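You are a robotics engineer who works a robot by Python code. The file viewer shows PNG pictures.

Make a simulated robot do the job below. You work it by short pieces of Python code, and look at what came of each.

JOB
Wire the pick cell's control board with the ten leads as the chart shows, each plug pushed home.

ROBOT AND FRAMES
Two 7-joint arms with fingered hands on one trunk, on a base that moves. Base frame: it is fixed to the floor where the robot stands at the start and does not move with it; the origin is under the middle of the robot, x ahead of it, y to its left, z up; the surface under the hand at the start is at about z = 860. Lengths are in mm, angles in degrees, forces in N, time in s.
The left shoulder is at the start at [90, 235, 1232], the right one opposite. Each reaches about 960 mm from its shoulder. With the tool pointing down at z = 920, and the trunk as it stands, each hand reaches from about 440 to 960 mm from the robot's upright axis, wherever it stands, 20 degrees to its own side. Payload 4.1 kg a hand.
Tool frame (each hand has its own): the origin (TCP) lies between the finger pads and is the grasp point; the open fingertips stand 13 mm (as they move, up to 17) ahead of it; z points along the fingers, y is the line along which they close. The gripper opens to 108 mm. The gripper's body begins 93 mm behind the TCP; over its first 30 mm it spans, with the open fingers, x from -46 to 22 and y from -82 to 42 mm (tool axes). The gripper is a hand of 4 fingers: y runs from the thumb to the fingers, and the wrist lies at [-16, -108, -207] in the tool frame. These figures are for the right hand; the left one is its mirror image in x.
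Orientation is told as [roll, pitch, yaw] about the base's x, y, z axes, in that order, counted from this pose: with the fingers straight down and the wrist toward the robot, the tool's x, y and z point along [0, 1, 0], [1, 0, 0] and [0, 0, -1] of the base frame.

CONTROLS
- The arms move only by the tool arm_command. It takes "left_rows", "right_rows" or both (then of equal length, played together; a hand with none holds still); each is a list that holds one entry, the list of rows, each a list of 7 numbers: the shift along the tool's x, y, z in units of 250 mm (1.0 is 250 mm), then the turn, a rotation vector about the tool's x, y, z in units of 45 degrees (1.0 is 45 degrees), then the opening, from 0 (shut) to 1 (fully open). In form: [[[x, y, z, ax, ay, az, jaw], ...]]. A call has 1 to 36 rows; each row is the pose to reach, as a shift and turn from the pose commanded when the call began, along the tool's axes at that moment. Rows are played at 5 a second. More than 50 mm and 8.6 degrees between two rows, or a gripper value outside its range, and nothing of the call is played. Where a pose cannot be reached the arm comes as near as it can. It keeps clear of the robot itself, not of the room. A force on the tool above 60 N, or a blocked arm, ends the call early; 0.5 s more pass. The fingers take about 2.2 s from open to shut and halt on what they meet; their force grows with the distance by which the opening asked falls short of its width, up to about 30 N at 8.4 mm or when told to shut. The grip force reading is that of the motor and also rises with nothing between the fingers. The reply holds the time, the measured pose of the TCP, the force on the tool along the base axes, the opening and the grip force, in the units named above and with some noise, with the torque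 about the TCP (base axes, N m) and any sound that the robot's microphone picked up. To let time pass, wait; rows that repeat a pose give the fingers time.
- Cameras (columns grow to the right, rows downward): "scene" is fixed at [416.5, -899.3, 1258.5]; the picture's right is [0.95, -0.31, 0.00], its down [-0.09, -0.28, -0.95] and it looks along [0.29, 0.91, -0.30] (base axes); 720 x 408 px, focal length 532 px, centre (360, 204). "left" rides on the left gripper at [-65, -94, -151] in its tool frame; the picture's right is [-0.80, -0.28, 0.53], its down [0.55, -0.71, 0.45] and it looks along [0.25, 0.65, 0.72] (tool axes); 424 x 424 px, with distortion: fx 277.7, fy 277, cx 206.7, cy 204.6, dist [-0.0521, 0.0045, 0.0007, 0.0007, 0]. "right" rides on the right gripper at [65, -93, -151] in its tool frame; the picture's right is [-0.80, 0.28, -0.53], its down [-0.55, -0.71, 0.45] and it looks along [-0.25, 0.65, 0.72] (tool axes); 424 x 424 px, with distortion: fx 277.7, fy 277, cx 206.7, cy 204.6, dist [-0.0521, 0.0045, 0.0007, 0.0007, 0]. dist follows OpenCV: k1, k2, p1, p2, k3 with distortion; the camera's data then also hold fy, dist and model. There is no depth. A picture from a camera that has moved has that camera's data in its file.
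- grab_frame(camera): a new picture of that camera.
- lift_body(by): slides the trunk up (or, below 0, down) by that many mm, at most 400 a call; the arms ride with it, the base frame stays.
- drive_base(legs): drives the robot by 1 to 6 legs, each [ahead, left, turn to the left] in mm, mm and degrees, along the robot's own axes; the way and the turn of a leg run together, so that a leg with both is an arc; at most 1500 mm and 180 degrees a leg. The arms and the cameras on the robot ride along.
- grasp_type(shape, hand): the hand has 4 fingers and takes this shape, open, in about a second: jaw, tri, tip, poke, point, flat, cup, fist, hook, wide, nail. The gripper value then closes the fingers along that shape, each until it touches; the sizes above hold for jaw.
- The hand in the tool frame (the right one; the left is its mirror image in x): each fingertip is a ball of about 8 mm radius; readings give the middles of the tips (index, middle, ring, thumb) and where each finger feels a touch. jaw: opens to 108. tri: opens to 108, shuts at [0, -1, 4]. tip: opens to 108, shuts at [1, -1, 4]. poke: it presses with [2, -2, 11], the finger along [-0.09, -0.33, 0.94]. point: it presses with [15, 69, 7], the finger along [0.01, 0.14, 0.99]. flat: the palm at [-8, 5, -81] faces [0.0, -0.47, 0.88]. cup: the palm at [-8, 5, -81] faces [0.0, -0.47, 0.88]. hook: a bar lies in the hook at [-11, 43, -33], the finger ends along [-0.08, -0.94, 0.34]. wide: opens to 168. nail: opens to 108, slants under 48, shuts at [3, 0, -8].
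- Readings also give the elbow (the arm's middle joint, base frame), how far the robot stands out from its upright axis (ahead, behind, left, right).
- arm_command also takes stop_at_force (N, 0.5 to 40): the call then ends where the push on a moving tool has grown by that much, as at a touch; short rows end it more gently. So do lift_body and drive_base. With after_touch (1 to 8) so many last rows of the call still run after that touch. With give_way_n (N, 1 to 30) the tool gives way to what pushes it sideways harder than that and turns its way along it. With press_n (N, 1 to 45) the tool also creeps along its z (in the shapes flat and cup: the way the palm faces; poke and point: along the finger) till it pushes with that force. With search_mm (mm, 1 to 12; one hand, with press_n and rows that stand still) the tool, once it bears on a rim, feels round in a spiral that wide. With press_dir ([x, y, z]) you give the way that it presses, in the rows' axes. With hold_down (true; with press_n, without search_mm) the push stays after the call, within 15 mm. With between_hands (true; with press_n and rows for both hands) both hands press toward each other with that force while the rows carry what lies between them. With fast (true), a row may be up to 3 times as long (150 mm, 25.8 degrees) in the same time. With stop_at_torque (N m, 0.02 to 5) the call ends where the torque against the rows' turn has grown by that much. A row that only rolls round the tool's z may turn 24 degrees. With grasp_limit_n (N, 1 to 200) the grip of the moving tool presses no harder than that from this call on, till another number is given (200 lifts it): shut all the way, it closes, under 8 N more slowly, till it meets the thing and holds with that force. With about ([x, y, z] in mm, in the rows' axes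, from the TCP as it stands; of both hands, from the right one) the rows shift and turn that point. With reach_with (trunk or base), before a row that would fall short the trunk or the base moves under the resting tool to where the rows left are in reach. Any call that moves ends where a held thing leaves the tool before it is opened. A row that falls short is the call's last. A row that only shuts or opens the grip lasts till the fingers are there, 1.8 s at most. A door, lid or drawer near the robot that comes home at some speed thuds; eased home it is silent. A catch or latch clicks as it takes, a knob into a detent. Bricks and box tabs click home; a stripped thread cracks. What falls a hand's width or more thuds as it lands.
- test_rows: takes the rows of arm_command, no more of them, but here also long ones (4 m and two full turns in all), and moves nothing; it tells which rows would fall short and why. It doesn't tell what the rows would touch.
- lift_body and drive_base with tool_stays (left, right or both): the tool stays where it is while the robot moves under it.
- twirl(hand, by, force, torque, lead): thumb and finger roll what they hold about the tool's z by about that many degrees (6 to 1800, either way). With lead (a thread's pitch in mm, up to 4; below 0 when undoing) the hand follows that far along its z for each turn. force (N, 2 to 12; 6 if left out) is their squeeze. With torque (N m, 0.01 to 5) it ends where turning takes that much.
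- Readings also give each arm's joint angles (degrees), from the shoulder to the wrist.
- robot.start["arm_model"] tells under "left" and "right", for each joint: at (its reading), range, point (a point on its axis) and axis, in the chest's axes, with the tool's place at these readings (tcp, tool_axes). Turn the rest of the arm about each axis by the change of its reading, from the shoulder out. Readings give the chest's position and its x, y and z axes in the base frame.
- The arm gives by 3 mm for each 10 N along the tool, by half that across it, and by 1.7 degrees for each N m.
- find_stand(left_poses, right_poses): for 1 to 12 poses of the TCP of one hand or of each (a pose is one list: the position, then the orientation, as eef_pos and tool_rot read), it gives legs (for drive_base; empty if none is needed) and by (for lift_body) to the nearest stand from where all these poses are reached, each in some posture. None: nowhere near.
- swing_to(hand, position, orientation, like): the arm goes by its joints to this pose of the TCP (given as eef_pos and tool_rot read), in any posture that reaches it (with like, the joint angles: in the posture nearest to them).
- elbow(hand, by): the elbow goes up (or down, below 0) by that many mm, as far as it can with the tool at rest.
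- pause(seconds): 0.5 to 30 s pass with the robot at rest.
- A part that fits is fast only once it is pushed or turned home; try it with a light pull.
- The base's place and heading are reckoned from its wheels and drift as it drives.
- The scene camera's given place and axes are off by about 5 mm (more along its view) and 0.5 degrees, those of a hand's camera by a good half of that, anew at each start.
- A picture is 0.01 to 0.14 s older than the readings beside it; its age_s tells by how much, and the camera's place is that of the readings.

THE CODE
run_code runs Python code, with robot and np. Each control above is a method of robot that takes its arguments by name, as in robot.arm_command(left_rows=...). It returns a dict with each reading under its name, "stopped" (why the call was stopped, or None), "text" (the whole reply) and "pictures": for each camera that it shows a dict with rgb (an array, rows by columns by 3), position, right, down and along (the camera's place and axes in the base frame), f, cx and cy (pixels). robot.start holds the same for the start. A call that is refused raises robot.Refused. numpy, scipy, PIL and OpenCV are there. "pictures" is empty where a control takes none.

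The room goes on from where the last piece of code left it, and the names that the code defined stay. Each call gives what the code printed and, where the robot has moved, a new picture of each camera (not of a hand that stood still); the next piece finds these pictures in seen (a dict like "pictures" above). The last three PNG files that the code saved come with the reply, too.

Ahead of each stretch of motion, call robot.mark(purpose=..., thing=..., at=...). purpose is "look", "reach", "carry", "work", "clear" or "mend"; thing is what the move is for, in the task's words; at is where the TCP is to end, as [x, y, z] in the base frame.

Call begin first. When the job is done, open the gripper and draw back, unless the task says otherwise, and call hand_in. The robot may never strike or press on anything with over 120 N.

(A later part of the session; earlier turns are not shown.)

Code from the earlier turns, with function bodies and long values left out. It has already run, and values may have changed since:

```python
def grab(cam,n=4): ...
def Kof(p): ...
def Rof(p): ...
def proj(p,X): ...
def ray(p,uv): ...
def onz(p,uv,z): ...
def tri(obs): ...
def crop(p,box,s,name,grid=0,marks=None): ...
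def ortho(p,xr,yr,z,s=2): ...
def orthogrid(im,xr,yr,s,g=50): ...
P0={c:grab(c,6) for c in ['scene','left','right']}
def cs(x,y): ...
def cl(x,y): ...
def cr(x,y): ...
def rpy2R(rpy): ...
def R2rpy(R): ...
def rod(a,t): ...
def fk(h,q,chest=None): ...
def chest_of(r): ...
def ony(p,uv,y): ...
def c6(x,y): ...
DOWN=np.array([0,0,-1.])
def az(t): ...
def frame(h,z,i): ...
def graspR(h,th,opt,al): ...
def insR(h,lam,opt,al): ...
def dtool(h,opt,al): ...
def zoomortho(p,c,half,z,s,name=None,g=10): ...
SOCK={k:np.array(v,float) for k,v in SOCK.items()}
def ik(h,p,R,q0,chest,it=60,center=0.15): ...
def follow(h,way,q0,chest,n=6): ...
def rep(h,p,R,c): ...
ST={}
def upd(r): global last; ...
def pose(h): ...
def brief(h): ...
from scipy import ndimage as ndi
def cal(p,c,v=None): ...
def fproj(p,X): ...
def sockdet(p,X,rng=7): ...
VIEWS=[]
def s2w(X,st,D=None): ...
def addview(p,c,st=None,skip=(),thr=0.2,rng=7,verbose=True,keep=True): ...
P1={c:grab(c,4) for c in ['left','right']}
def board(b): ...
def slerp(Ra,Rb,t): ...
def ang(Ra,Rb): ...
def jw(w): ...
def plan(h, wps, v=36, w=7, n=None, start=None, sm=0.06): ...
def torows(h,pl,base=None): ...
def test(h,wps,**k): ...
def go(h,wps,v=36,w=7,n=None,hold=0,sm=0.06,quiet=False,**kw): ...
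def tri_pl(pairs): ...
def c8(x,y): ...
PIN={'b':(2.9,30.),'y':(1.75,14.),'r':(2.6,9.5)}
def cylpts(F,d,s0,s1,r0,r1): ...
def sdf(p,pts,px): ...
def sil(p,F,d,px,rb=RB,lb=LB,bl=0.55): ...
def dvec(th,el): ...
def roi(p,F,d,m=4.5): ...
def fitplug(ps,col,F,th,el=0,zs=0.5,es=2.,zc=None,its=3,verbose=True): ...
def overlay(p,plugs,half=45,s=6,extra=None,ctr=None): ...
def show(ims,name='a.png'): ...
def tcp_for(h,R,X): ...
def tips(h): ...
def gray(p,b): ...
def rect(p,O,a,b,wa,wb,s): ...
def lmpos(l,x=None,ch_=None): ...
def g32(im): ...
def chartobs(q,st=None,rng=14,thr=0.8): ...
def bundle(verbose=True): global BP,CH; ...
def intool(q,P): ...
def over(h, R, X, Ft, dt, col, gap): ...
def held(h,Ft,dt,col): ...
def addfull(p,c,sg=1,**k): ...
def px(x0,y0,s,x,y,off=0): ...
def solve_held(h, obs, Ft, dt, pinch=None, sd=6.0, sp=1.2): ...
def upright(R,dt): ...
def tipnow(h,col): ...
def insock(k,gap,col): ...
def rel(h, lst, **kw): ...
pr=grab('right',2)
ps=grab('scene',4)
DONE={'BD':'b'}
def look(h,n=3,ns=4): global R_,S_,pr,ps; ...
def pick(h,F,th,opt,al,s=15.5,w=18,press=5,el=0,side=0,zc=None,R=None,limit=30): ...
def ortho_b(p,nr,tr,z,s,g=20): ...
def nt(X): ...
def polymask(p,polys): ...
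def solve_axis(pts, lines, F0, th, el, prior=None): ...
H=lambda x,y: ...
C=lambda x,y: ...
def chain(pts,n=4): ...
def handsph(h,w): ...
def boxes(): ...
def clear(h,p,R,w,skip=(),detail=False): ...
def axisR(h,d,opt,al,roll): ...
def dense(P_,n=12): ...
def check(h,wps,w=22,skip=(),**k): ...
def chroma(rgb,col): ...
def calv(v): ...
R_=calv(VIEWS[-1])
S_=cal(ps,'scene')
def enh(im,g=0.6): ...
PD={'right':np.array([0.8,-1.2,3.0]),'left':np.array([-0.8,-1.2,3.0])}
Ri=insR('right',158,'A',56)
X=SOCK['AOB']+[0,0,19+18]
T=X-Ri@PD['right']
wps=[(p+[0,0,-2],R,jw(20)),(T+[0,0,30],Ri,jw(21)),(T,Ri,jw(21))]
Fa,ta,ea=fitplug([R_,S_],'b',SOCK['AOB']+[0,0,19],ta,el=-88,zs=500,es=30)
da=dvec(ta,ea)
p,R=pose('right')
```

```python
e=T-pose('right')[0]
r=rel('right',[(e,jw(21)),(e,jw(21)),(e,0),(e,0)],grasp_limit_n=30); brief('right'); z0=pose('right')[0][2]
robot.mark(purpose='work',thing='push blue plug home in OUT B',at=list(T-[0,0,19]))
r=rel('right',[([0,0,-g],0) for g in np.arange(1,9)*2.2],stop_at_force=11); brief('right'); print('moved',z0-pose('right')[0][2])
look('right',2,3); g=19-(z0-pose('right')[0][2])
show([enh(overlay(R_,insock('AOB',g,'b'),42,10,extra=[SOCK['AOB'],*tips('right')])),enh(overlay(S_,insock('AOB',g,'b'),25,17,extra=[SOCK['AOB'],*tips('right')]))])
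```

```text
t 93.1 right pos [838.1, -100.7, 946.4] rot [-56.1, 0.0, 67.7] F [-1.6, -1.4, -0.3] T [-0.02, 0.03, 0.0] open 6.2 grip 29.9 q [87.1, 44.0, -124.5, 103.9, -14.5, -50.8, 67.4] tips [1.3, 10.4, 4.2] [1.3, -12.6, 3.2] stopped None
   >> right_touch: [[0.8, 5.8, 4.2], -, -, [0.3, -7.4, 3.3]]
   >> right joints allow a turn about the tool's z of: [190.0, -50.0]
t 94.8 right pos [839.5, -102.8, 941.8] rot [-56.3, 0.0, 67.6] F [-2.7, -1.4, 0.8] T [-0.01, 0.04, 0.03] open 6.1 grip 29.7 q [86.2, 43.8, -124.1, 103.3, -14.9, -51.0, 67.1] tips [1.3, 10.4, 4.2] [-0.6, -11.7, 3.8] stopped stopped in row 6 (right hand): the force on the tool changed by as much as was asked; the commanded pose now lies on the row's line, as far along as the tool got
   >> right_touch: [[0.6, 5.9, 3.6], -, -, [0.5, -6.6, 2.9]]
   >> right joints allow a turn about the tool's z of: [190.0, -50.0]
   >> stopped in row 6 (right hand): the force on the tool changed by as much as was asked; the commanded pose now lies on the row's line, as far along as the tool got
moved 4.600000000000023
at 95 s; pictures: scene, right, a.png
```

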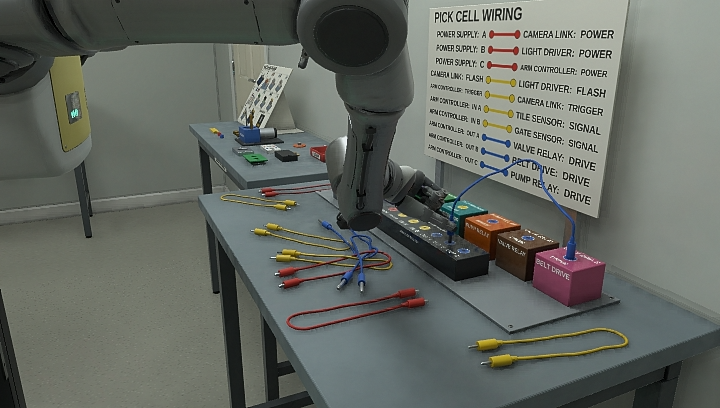

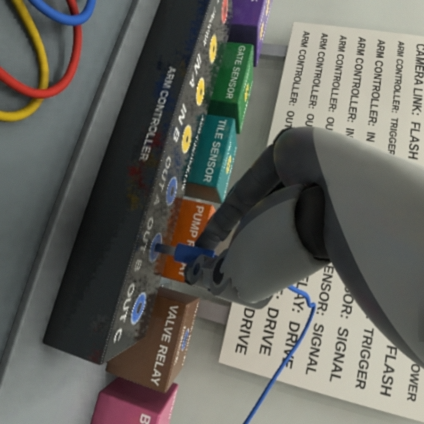

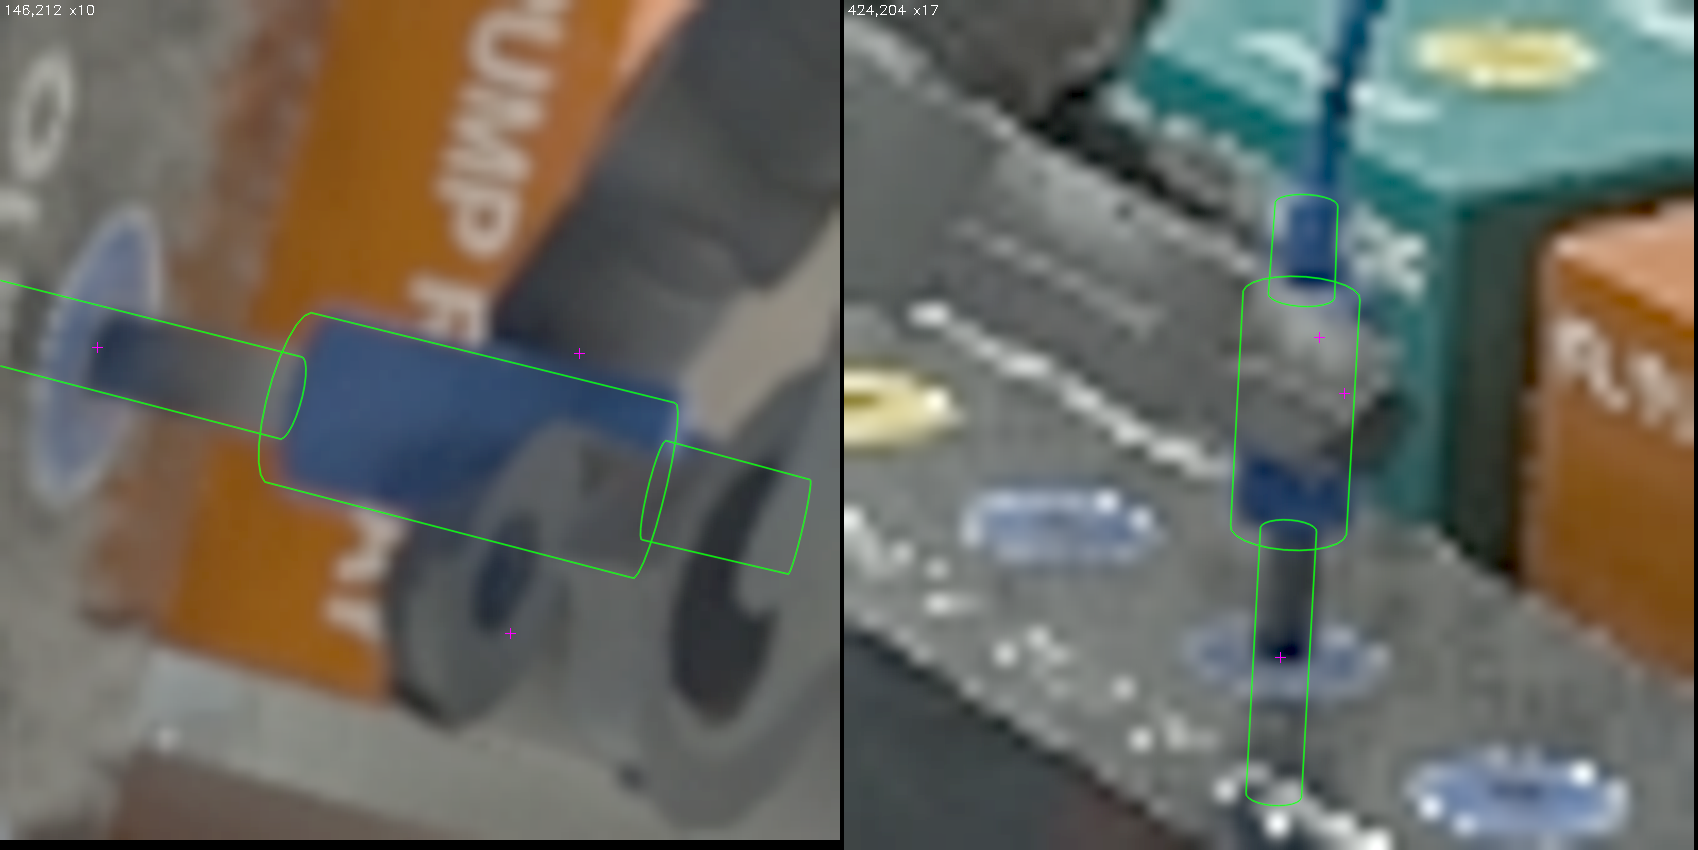

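```python
def press(h,f,n=10,sh=(0,0,0),j=0.,**kw):
    p,R=pose(h); row=[float(a) for a in np.r_[R.T@np.array(sh,float)/250,0,0,0,j]]
    r=upd(robot.arm_command(**{h+'_rows':[[row]*n]},press_n=f,press_dir=[float(a) for a in R.T@DOWN],**kw)); brief(h); print('moved',pose(h)[0]-p); return r
r=press('right',12,n=12,sh=(-2,-0.7,0))
look('right',2,3); g=21-(z0-pose('right')[0][2]); print(g)
show([enh(overlay(R_,insock('AOB',g,'b'),42,10,extra=[SOCK['AOB'],*tips('right')])),enh(overlay(S_,insock('AOB',g,'b'),25,17,extra=[SOCK['AOB'],*tips('right')]))])
```

```text
t 97.7 right pos [838.3, -101.7, 935.9] rot [-56.6, -0.1, 68.0] F [-0.1, -4.4, 11.5] T [-0.04, -0.03, 0.01] open 6.1 grip 30.5 q [85.2, 43.6, -123.7, 102.6, -16.0, -51.0, 67.1] tips [1.3, 10.4, 4.2] [-0.6, -11.7, 3.8] stopped None
   >> right_touch: [[0.9, 6.7, 4.2], -, -, [0.7, -7.4, 3.0]]
   >> right joints allow a turn about the tool's z of: [190.0, -50.0]
moved [-1.2  1.1 -5.9]
10.5
at 98 s; pictures: scene, right, a.png
```

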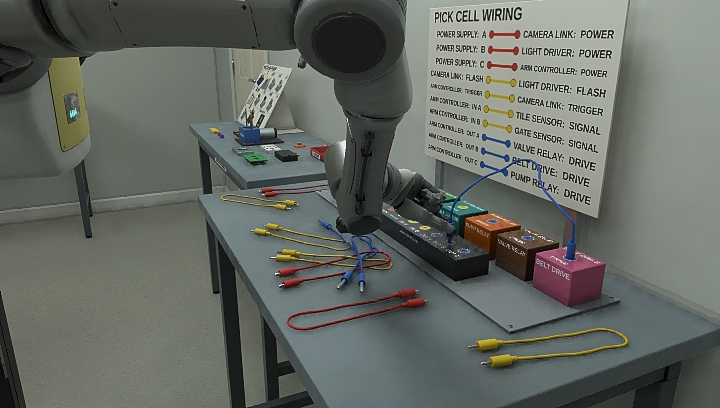

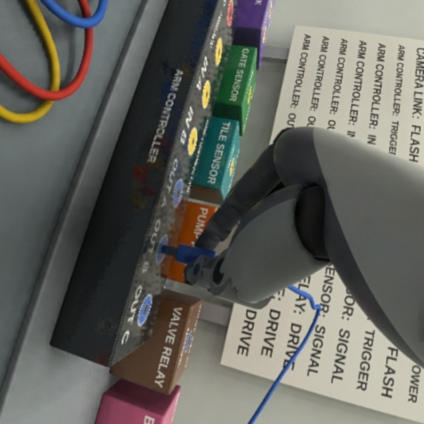

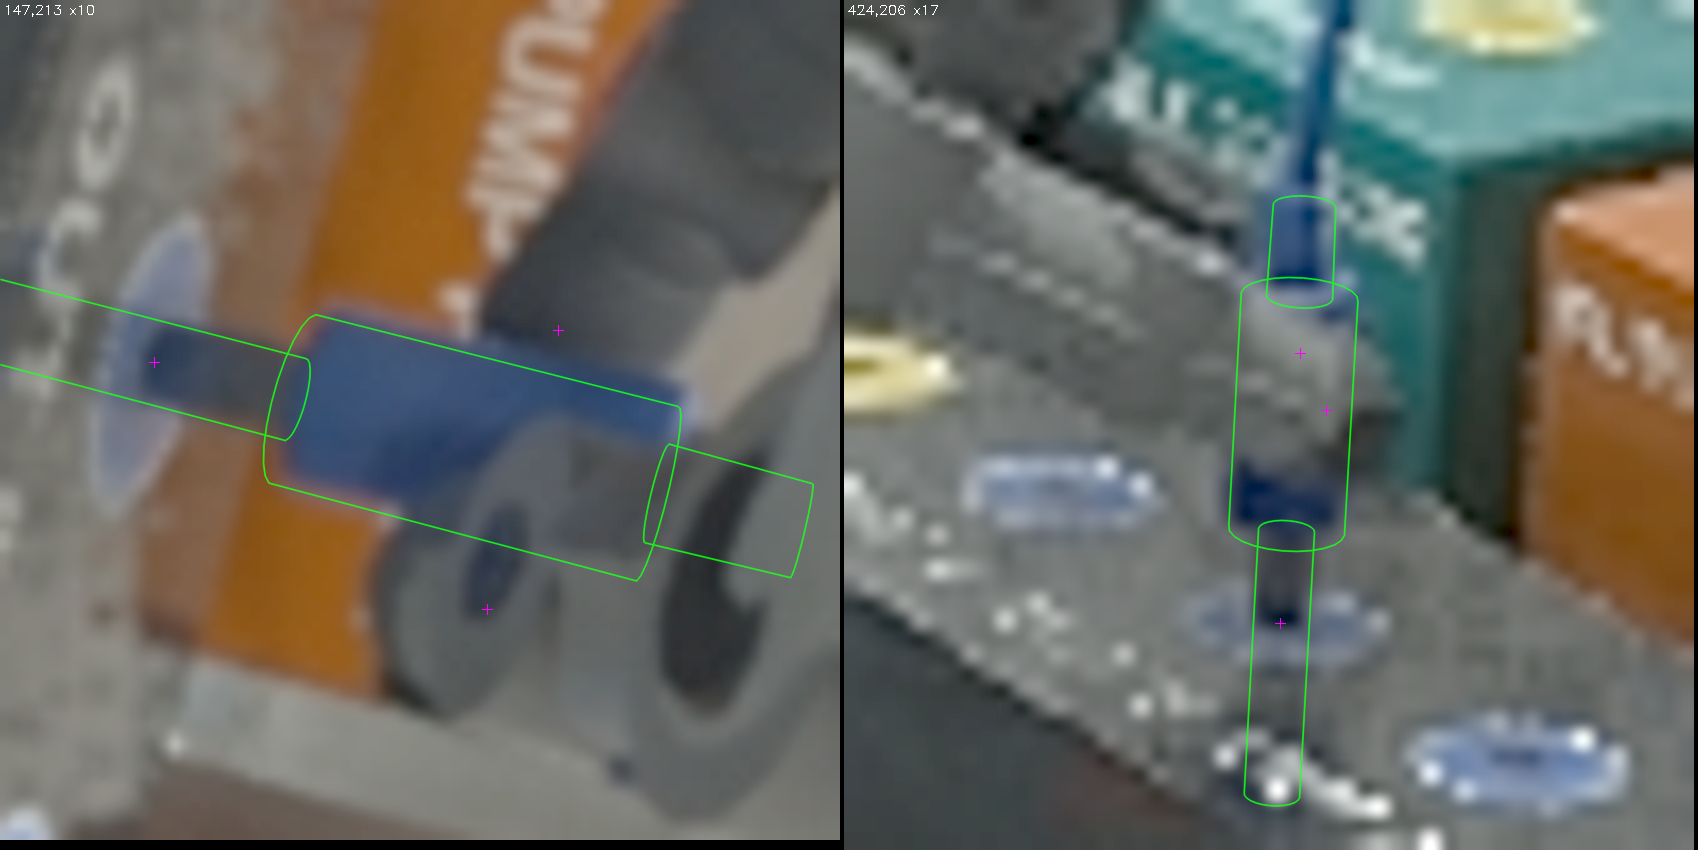

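```python
r=press('right',12,n=10,sh=(0,-3,0))
look('right',2,3); g=22-(z0-pose('right')[0][2]); print(g)
show([enh(overlay(R_,insock('AOB',g,'b'),42,10,extra=[SOCK['AOB'],*tips('right')])),enh(overlay(S_,insock('AOB',g,'b'),25,17,extra=[SOCK['AOB'],*tips('right')]))])
```

```text
t 100.2 right pos [837.8, -102.3, 934.9] rot [-56.6, -0.2, 68.1] F [0.2, 0.5, 12.2] T [0.03, -0.07, 0.02] open 6.0 grip 29.4 q [84.7, 43.8, -123.5, 102.4, -16.6, -50.7, 67.2] tips [1.3, 10.4, 4.2] [1.5, -12.3, 3.1] stopped None
   >> right_touch: [[1.1, 6.0, 3.9], -, -, [1.6, -7.1, 2.6]]
   >> right joints allow a turn about the tool's z of: [190.0, -50.0]
moved [-0.5 -0.6 -1. ]
10.5
at 100 s; pictures: scene, a.png
```

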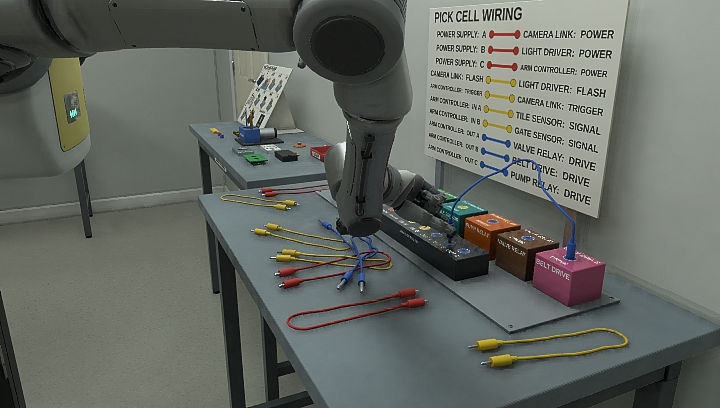

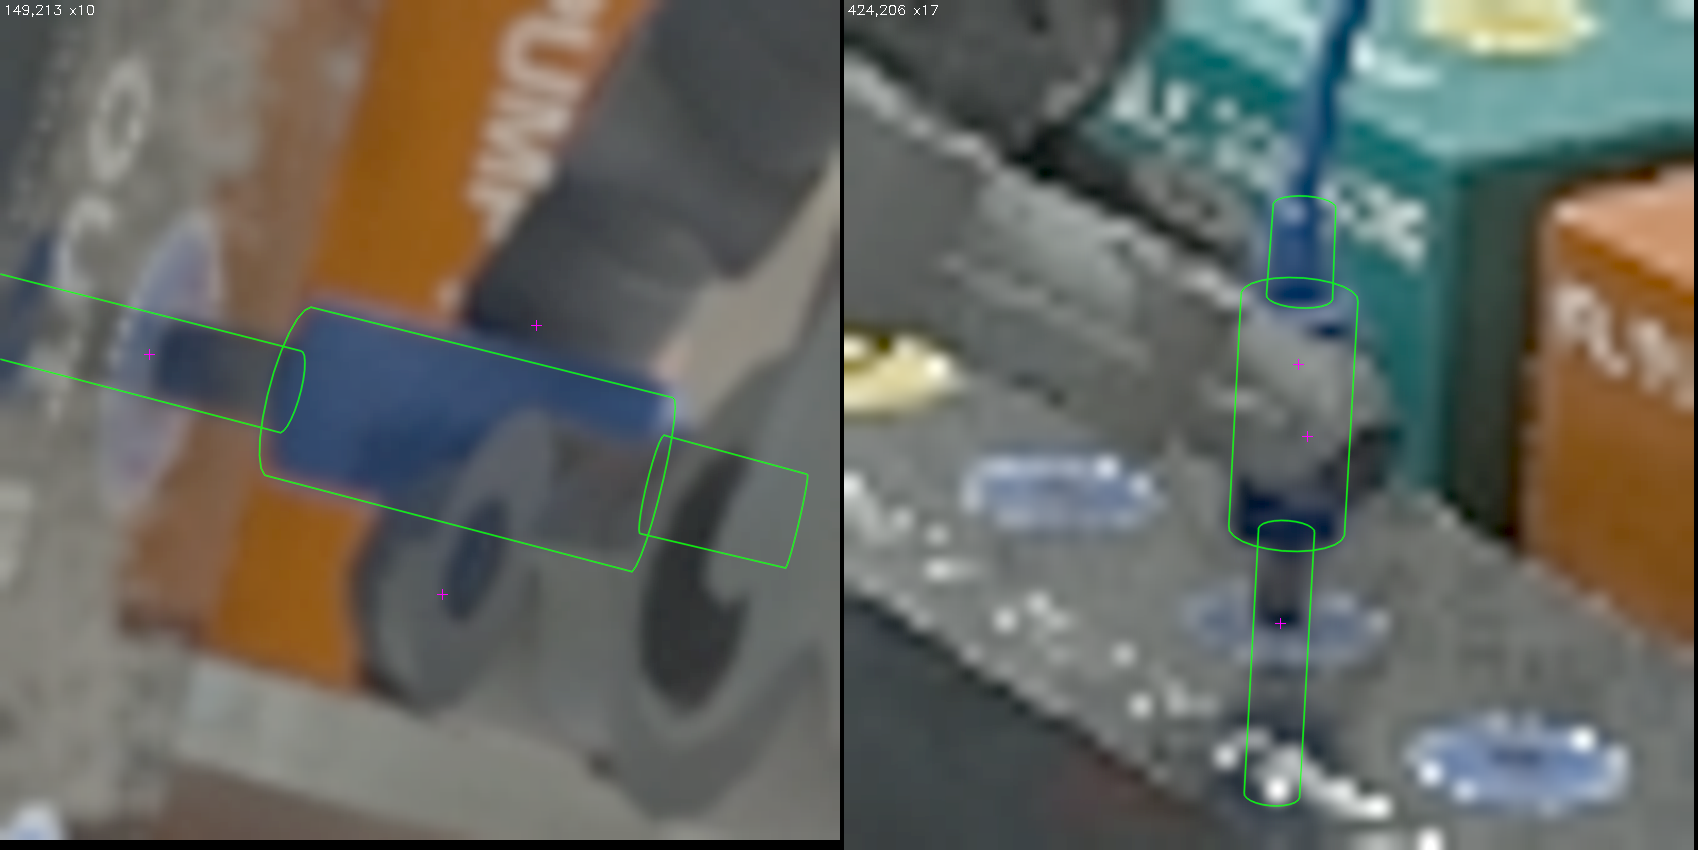

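```python
r=press('right',17,n=7,sh=(0,-1,0))
look('right',2,3); g=22.5-(z0-pose('right')[0][2]); print(g)
show([enh(overlay(R_,insock('AOB',g,'b'),42,10,extra=[SOCK['AOB'],*tips('right')])),enh(overlay(S_,insock('AOB',g,'b'),25,17,extra=[SOCK['AOB'],*tips('right')]))])
```

```text
t 102.1 right pos [837.9, -102.0, 925.1] rot [-56.5, -0.3, 68.1] F [0.4, 1.3, 9.7] T [0.04, -0.09, -0.03] open 6.6 grip 30.1 q [83.4, 43.4, -123.2, 101.3, -17.5, -50.7, 67.4] tips [1.3, 10.4, 4.2] [1.5, -12.3, 3.1] stopped None
   >> right_touch: [[0.1, 5.4, 4.0], -, -, [0.3, -7.2, 2.5]]
   >> right joints allow a turn about the tool's z of: [190.0, -50.0]
   >> heard: snap
moved [ 0.1  0.3 -9.8]
1.2000000000000455
at 102 s; pictures: scene, right, a.png
```

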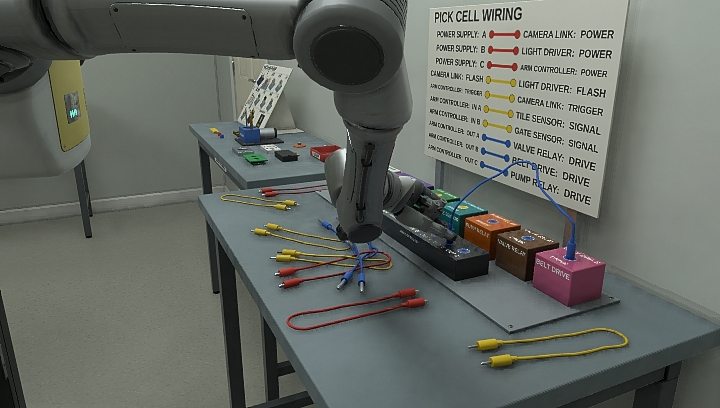

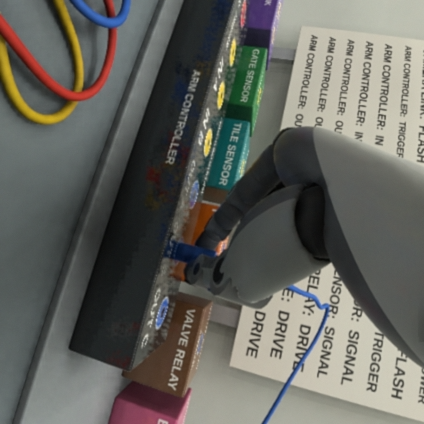

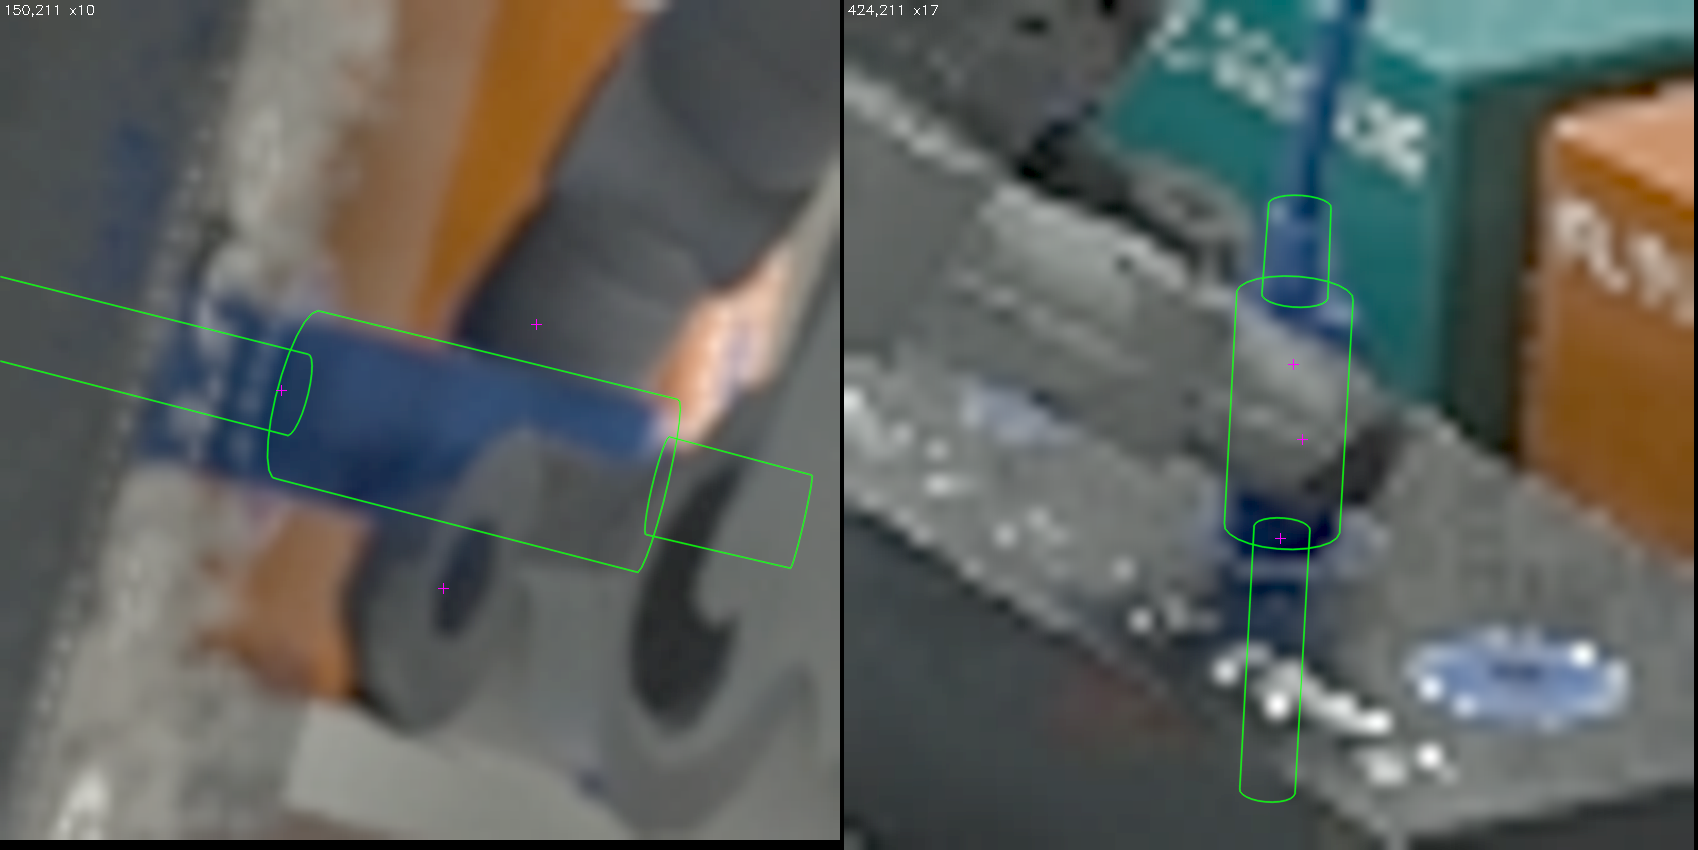

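```python
p=pose('right')[0]
r=rel('right',[([0,1,3],0),([0,2,6.5],0),([0,2,6.5],0),([0,2,6.5],0)]); brief('right'); print(pose('right')[0]-p)
look('right',2,3)
show([enh(overlay(R_,insock('AOB',0,'b'),42,10,extra=[SOCK['AOB'],*tips('right')])),enh(overlay(S_,insock('AOB',0,'b'),25,17,extra=[SOCK['AOB'],*tips('right')]))])
```

```text
t 103.4 right pos [839.1, -101.8, 926.3] rot [-56.3, 0.0, 68.1] F [1.2, 1.0, -0.2] T [0.06, 0.0, -0.03] open 6.6 grip 29.9 q [83.7, 43.6, -123.2, 101.8, -17.0, -50.5, 67.1] tips [1.3, 10.4, 4.2] [1.5, -12.3, 3.1] stopped None
   >> right_touch: [[1.4, 5.8, 3.8], -, -, [0.1, -7.2, 2.6]]
   >> right joints allow a turn about the tool's z of: [190.0, -50.0]
[1.2 0.2 1.2]
at 103 s; pictures: scene, a.png
```

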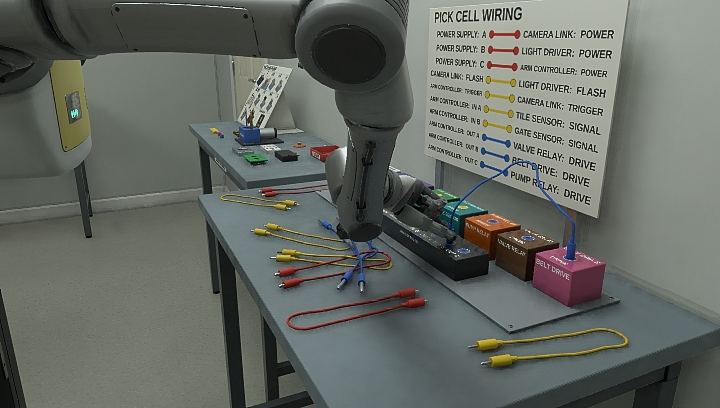

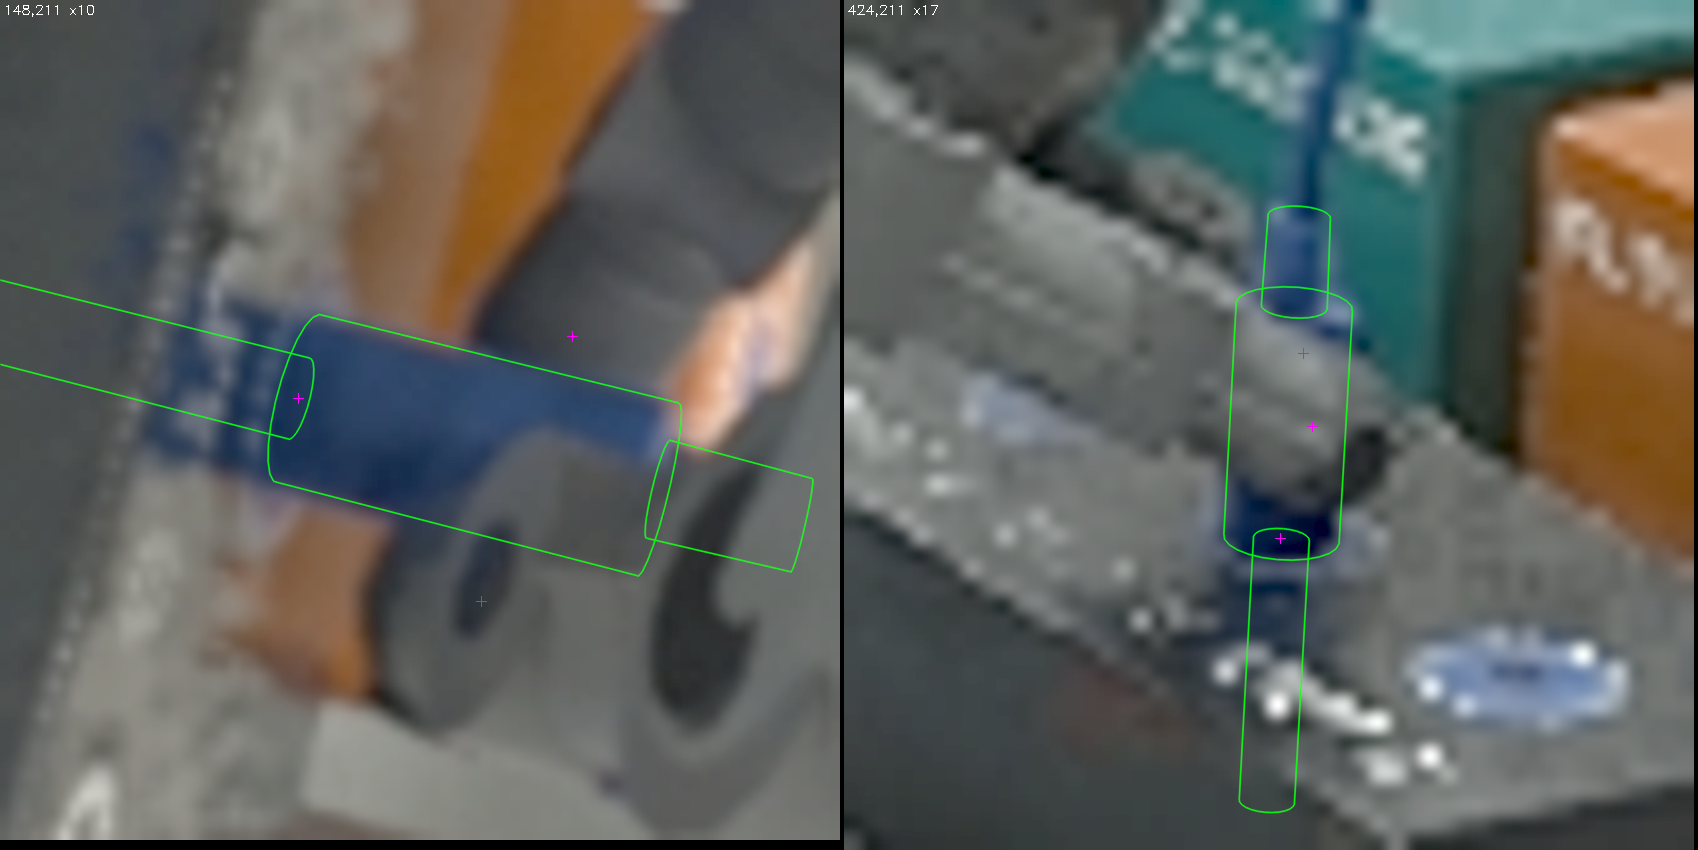

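```python
DONE['AOB']='b'; LB=25.; PIN['b']=(2.9,29.)
p,R=pose('right'); l=az(158)
Rw=rpy2R([-10,0,25]); W=np.array([740,-300,1050.])
wps=[(p+[0,0,1],R,jw(20)),(p+l*22+[0,0,10],R,jw(22)),(p+l*55+[0,-25,55],slerp(R,Rw,.15),jw(22)),(W,Rw,jw(22))]
check('right',wps,skip=['plugAOB'])
robot.mark(purpose='clear',thing='blue plug in OUT B',at=list(W))
r=rel('right',[([0,0,0],jw(20))])
r=go('right',wps[1:],v=30,w=7); print(ST['right_elbow'])
look('right'); addfull(pr,'right',skip=DONE)
crop(ps,(265,205,400,305),12,'a.png',grid=10);
```

```text
min clear (8.2, 'ctrl', [1.0, -12.0, 2.0])
14 rows: every row is in reach
right fingertips at the last pose, as now bent (base frame): [[746.0, -297.0, 1046.0], [735.0, -300.0, 1113.0], [740.0, -316.0, 1124.0], [726.0, -306.0, 1047.0]]
t 108.0 right pos [736.9, -300.8, 1050.1] rot [-9.8, 0.2, 25.0] F [-0.2, 0.4, -0.3] T [0.02, 0.04, 0.0] open 22.8 grip 0.0 q [101.4, 81.5, -122.2, 126.9, 41.2, -36.7, 65.9] tips [-0.3, 18.7, 4.5] [-1.0, -19.0, 3.1] stopped None
   >> right joints allow a turn about the tool's z of: [120.0, -20.0]
   err [-3.1 -0.8  0.1] ang 0.3
[407.5, -547.6, 1411.5]
right AIA(0.5,-0.3|0.02) AIB(0.5,-0.2|0.02) AOA(0.5,-0.2|0.03) AOC(0.5,-0.2|0.02) TS(0.8,0.1|0.04) PR(0.8,0.1|0.03) VR(1.0,0.0|0.04)
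chart pts 3
at 108 s; pictures: scene, right, a.png
```

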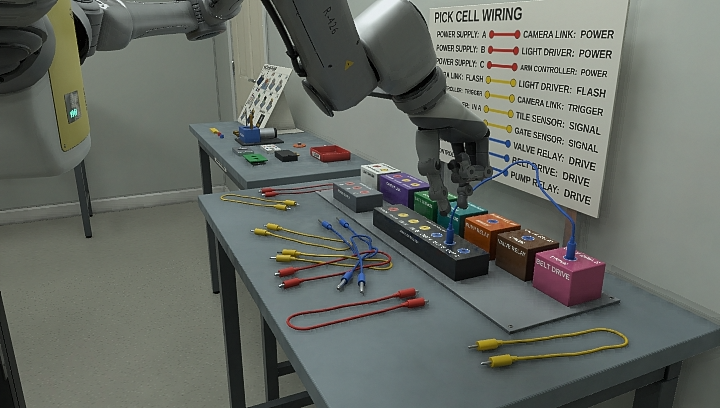

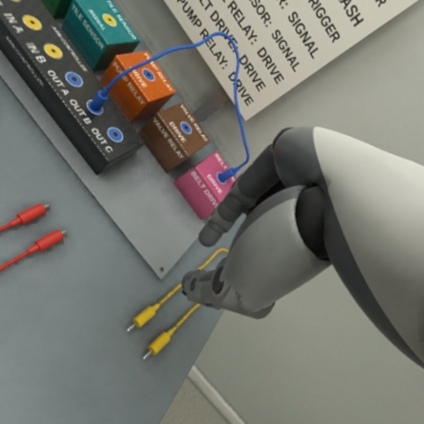

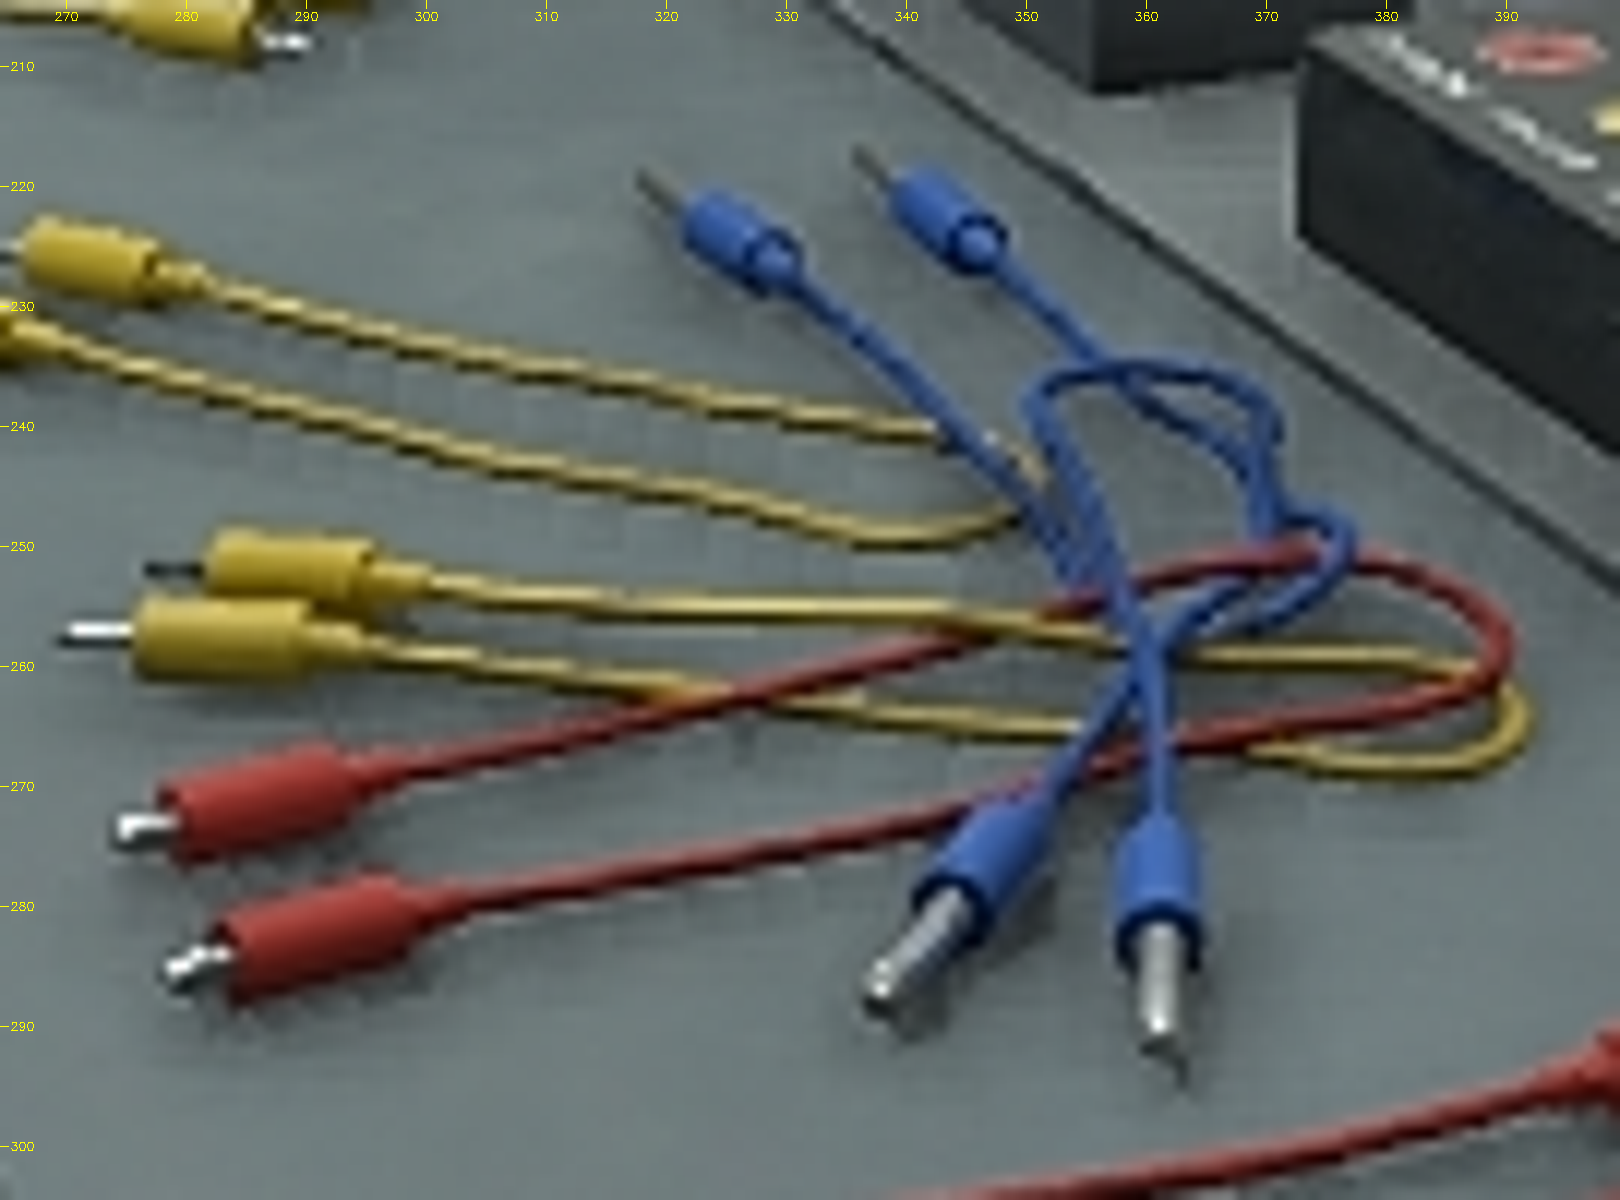

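```python
bundle(False)
L1=cal(P1['left'],'left'); L0=cal(P0['left'],'left'); sc0=cal(P0['scene'],'scene')
ZT=861.2
Y1a=fitplug([L0,L1,sc0],'y',[641,329,867],-45,zs=5,es=3); Y1b=fitplug([L0,sc0],'y',[613,302,867],-45,zs=5,es=3)
robot.mark(purpose='reach',thing='yellow lead at the left, first plug',at=[625,340,900])
r=upd(robot.grasp_type(shape='nail',hand='left')); brief('left'); print(ST['left_fingertips'])
for al in [55,65]:
    Rg=graspR('left',Y1a[1],'A',al); T=Y1a[0]-15*az(Y1a[1])+[0,0,5]
    test('left',[(T+[0,0,100],Rg,jw(22)),(T,Rg,jw(22))])
    Ri=insR('left',185,'A',al)
    test('left',[(T+[0,0,100],Rg,jw(22)),(T,Rg,jw(22)),(T+[0,0,80],Rg,0),(SOCK['LF']+[-40,0,70],Ri,0),(SOCK['LF']+[0,0,16],Ri,0)])
```

```text
plug F [639.8 328.2 867. ] th -46.9 el 4.6 dr [0.3 0.5 0.1] rms 0.15
plug F [613.  299.4 869.1] th -46.1 el 4.0 dr [ 0.4 -0.1] rms 0.15
t 108.9 left pos [711.0, 217.7, 1202.7] rot [0.1, 0.2, 0.1] F [-0.2, 0.5, -0.8] T [0.01, -0.01, -0.02] open 100.7 grip 0.1 q [70.4, 69.4, -47.1, 133.2, 66.9, -92.9, 75.6] tips [0.0, 61.6, 2.6] [6.9, -60.6, 2.3] stopped None
[[0.0, 61.6, 2.6], [10.3, -3.5, -44.5], [26.8, -7.3, -55.7], [6.9, -60.6, 2.3]]
14 rows: every row is in reach
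left fingertips at the last pose, as now bent (base frame): [[675.0, 379.0, 870.0], [600.0, 363.0, 908.0], [585.0, 374.0, 905.0], [581.0, 300.0, 866.0]]
39 rows: every row is in reach
left fingertips at the last pose, as now bent (base frame): [[890.0, 299.0, 942.0], [846.0, 360.0, 981.0], [849.0, 364.0, 999.0], [883.0, 420.0, 948.0]]
14 rows: every row is in reach
left fingertips at the last pose, as now bent (base frame): [[674.0, 379.0, 869.0], [605.0, 358.0, 914.0], [589.0, 369.0, 914.0], [581.0, 301.0, 867.0]]
39 rows: every row is in reach
left fingertips at the last pose, as now bent (base frame): [[890.0, 299.0, 942.0], [840.0, 359.0, 974.0], [840.0, 363.0, 993.0], [882.0, 420.0, 949.0]]
at 110 s; pictures: scene, left
```

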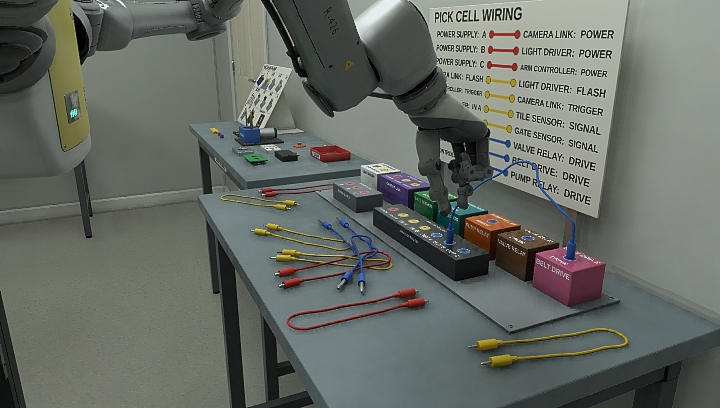

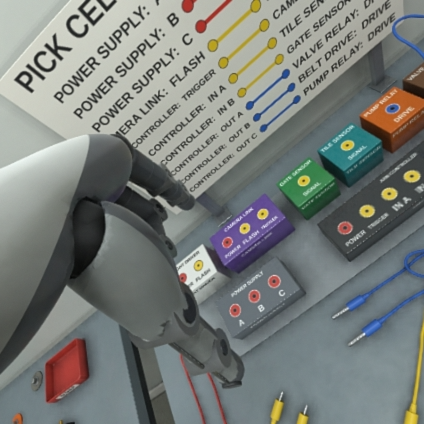

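```python
AL=65; Rg=graspR('left',Y1a[1],'A',AL); T=Y1a[0]-15*az(Y1a[1])+[0,0,28]
p,R=pose('left')
r=go('left',[(T+[15,-20,90],slerp(R,Rg,.85),jw(24)),(T,Rg,jw(22))],hold=2); print(ST['left_elbow'],ST['left_fingertips'])
look('left'); addfull(pr,'left',skip=DONE)
Fa,ta,ea=fitplug([R_],'y',Y1a[0],Y1a[1],zs=.5,es=3); Fb,tb,eb=fitplug([R_],'y',Y1b[0],Y1b[1],zs=.5,es=3)
show([enh(overlay(R_,[(Fa,dvec(ta,ea),'y'),(Fb,dvec(tb,eb),'y')],70,6,extra=tips('left'),ctr=T),.8),enh(overlay(S_,[(Fa,dvec(ta,ea),'y')],30,14,extra=tips('left'),ctr=T))])
```

```text
t 116.3 left pos [629.9, 337.8, 894.6] rot [-25.1, -0.3, 43.1] F [0.0, 0.2, 0.3] T [0.01, 0.04, -0.02] open 22.0 grip 0.0 q [10.1, 71.8, -50.8, 133.5, 2.3, -69.9, 127.1] tips [-2.3, 18.9, -7.5] [0.1, -19.1, -8.9] stopped None
   >> left joints allow a turn about the tool's z of: [360.0, -70.0]
   err [ 0.3 -1.3 -0.4] ang 0.3
[259.2, 592.7, 1129.0] [[-2.3, 18.9, -7.5], [9.8, -3.9, -50.9], [27.0, -8.0, -59.8], [0.1, -19.1, -8.9]]
left PA(-2.3,-0.6|0.04) PB(-2.4,-0.4|0.03) PC(-2.5,-0.3|0.04) LP(-3.0,-1.1|0.03) LF(-2.9,-0.9|0.07) CP(-3.0,-0.4|0.14) CF(-2.8,-0.2|0.07)
chart pts 0
plug F [631.4 327.  878.7] th -147.1 el 62.0 dr [0.4] rms 0.35
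plug F [608.1 301.3 878.3] th -60.8 el 60.3 dr [0.] rms 0.30
at 116 s; pictures: scene, left, a.png
```

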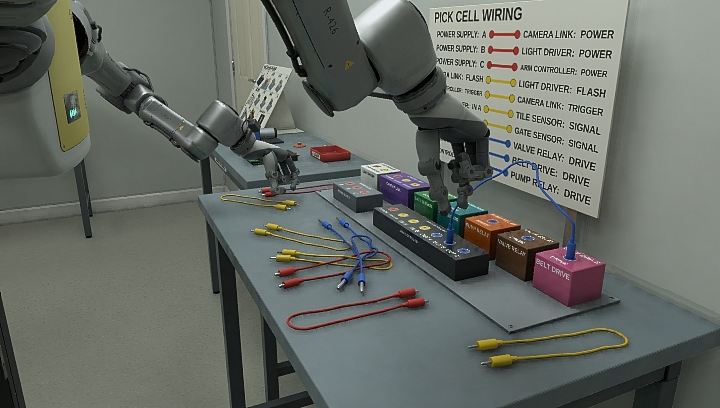

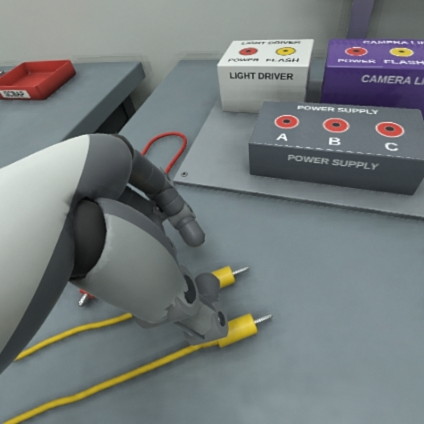

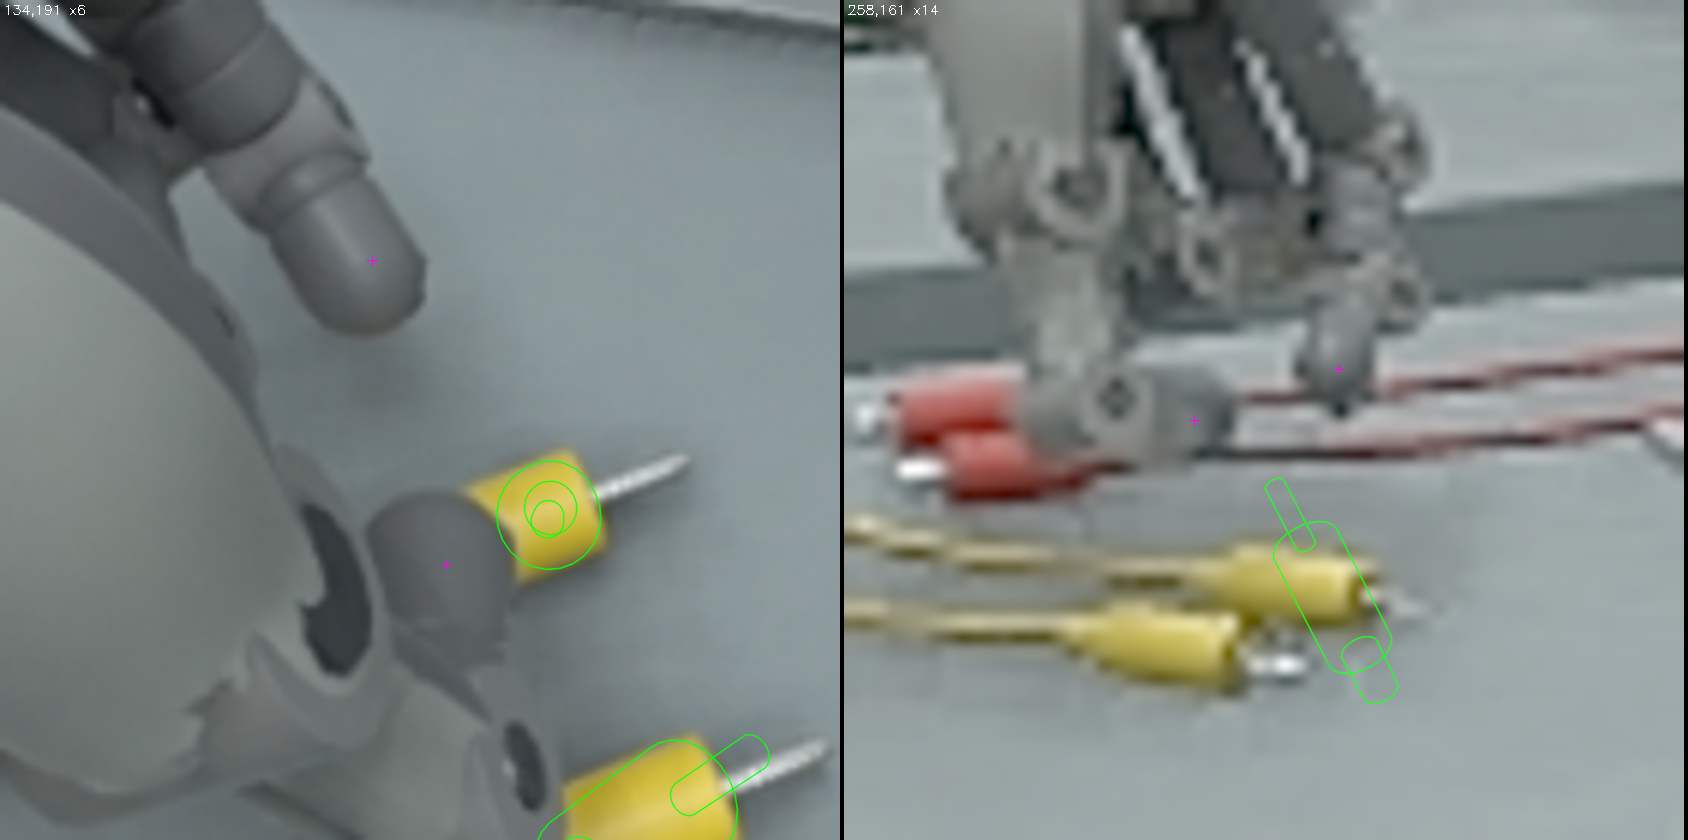

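```python
bundle(); R_=calv(VIEWS[-1]); S_=cal(ps,'scene')
def greymask(p,grow=1):
    I=ndi.gaussian_filter(p['rgb'].astype(float),(0.7,0.7,0)); R,G,B=I[...,0],I[...,1],I[...,2]
    m=(np.abs(G-R)/(G+R+5)<0.03)&(np.abs(B-G)/(B+G+5)<0.06); m=ndi.binary_opening(m,iterations=2); m=ndi.binary_dilation(m,iterations=grow+1)
    q=dict(p); q['mask']=m; return q
Rm=greymask(R_); L0=cal(P0['left'],'left'); L1=cal(P1['left'],'left')
Fa,ta,ea=fitplug([Rm,L0,L1],'y',Y1a[0],Y1a[1],zs=2,es=2); Fb,tb,eb=fitplug([Rm,L0],'y',Y1b[0],Y1b[1],zs=2,es=2)
im=R_['rgb'].copy(); im[Rm['mask']]//=2; Q_=dict(R_); Q_['rgb']=im
show([enh(overlay(Q_,[(Fa,dvec(ta,ea),'y'),(Fb,dvec(tb,eb),'y')],60,8,extra=tips('left'),ctr=(Fa+Fb)/2),.8)])
```

```text
board [  7.6  817.64 922.52 906.83 926.86  41.97] sd [0.06 0.45 0.49 0.43 0.43 0.05] chart [   7.6  1030.57]
scene [ 0.35  0.38  0.15  2.23 -3.7   0.43] sd [0.04 0.06 0.05 1.09 0.91 1.14]
left [ 0.32 -0.13 -0.11  2.05 -3.35  3.57] sd [0.08 0.08 0.07 0.89 0.66 0.66]
right [ 0.21 -0.21 -0.04 -1.01  2.28 -2.37] sd [0.05 0.05 0.04 0.34 0.3  0.52]
drift {0: array([ 0.22, -0.54,  0.  ]), 1: array([0., 0., 0.])} rms [0.06 0.04 0.05 0.09 0.1  0.09 0.09 0.03 0.05 0.07 0.06 0.07 0.05 0.06 0.05]
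dv max [(0.03, 0.2), (0.05, 0.2), (0.12, 0.5), (0.13, 0.5), (0.09, 0.5), (0.02, 0.4), (0.05, 0.2), (0.04, 0.3), (0.03, 0.5), (0.07, 0.2), (0.03, 1.0), (0.09, 0.3), (0.07, 0.1), (0.03, 0.4)]
plug F [641.3 326.6 866.4] th -44.2 el -4.2 dr [-3.3  0.1  0.3] rms 0.38
plug F [615.3 300.9 862.2] th -42.7 el -6.6 dr [0.4 0.5] rms 0.24
at 116 s; pictures: a.png
```

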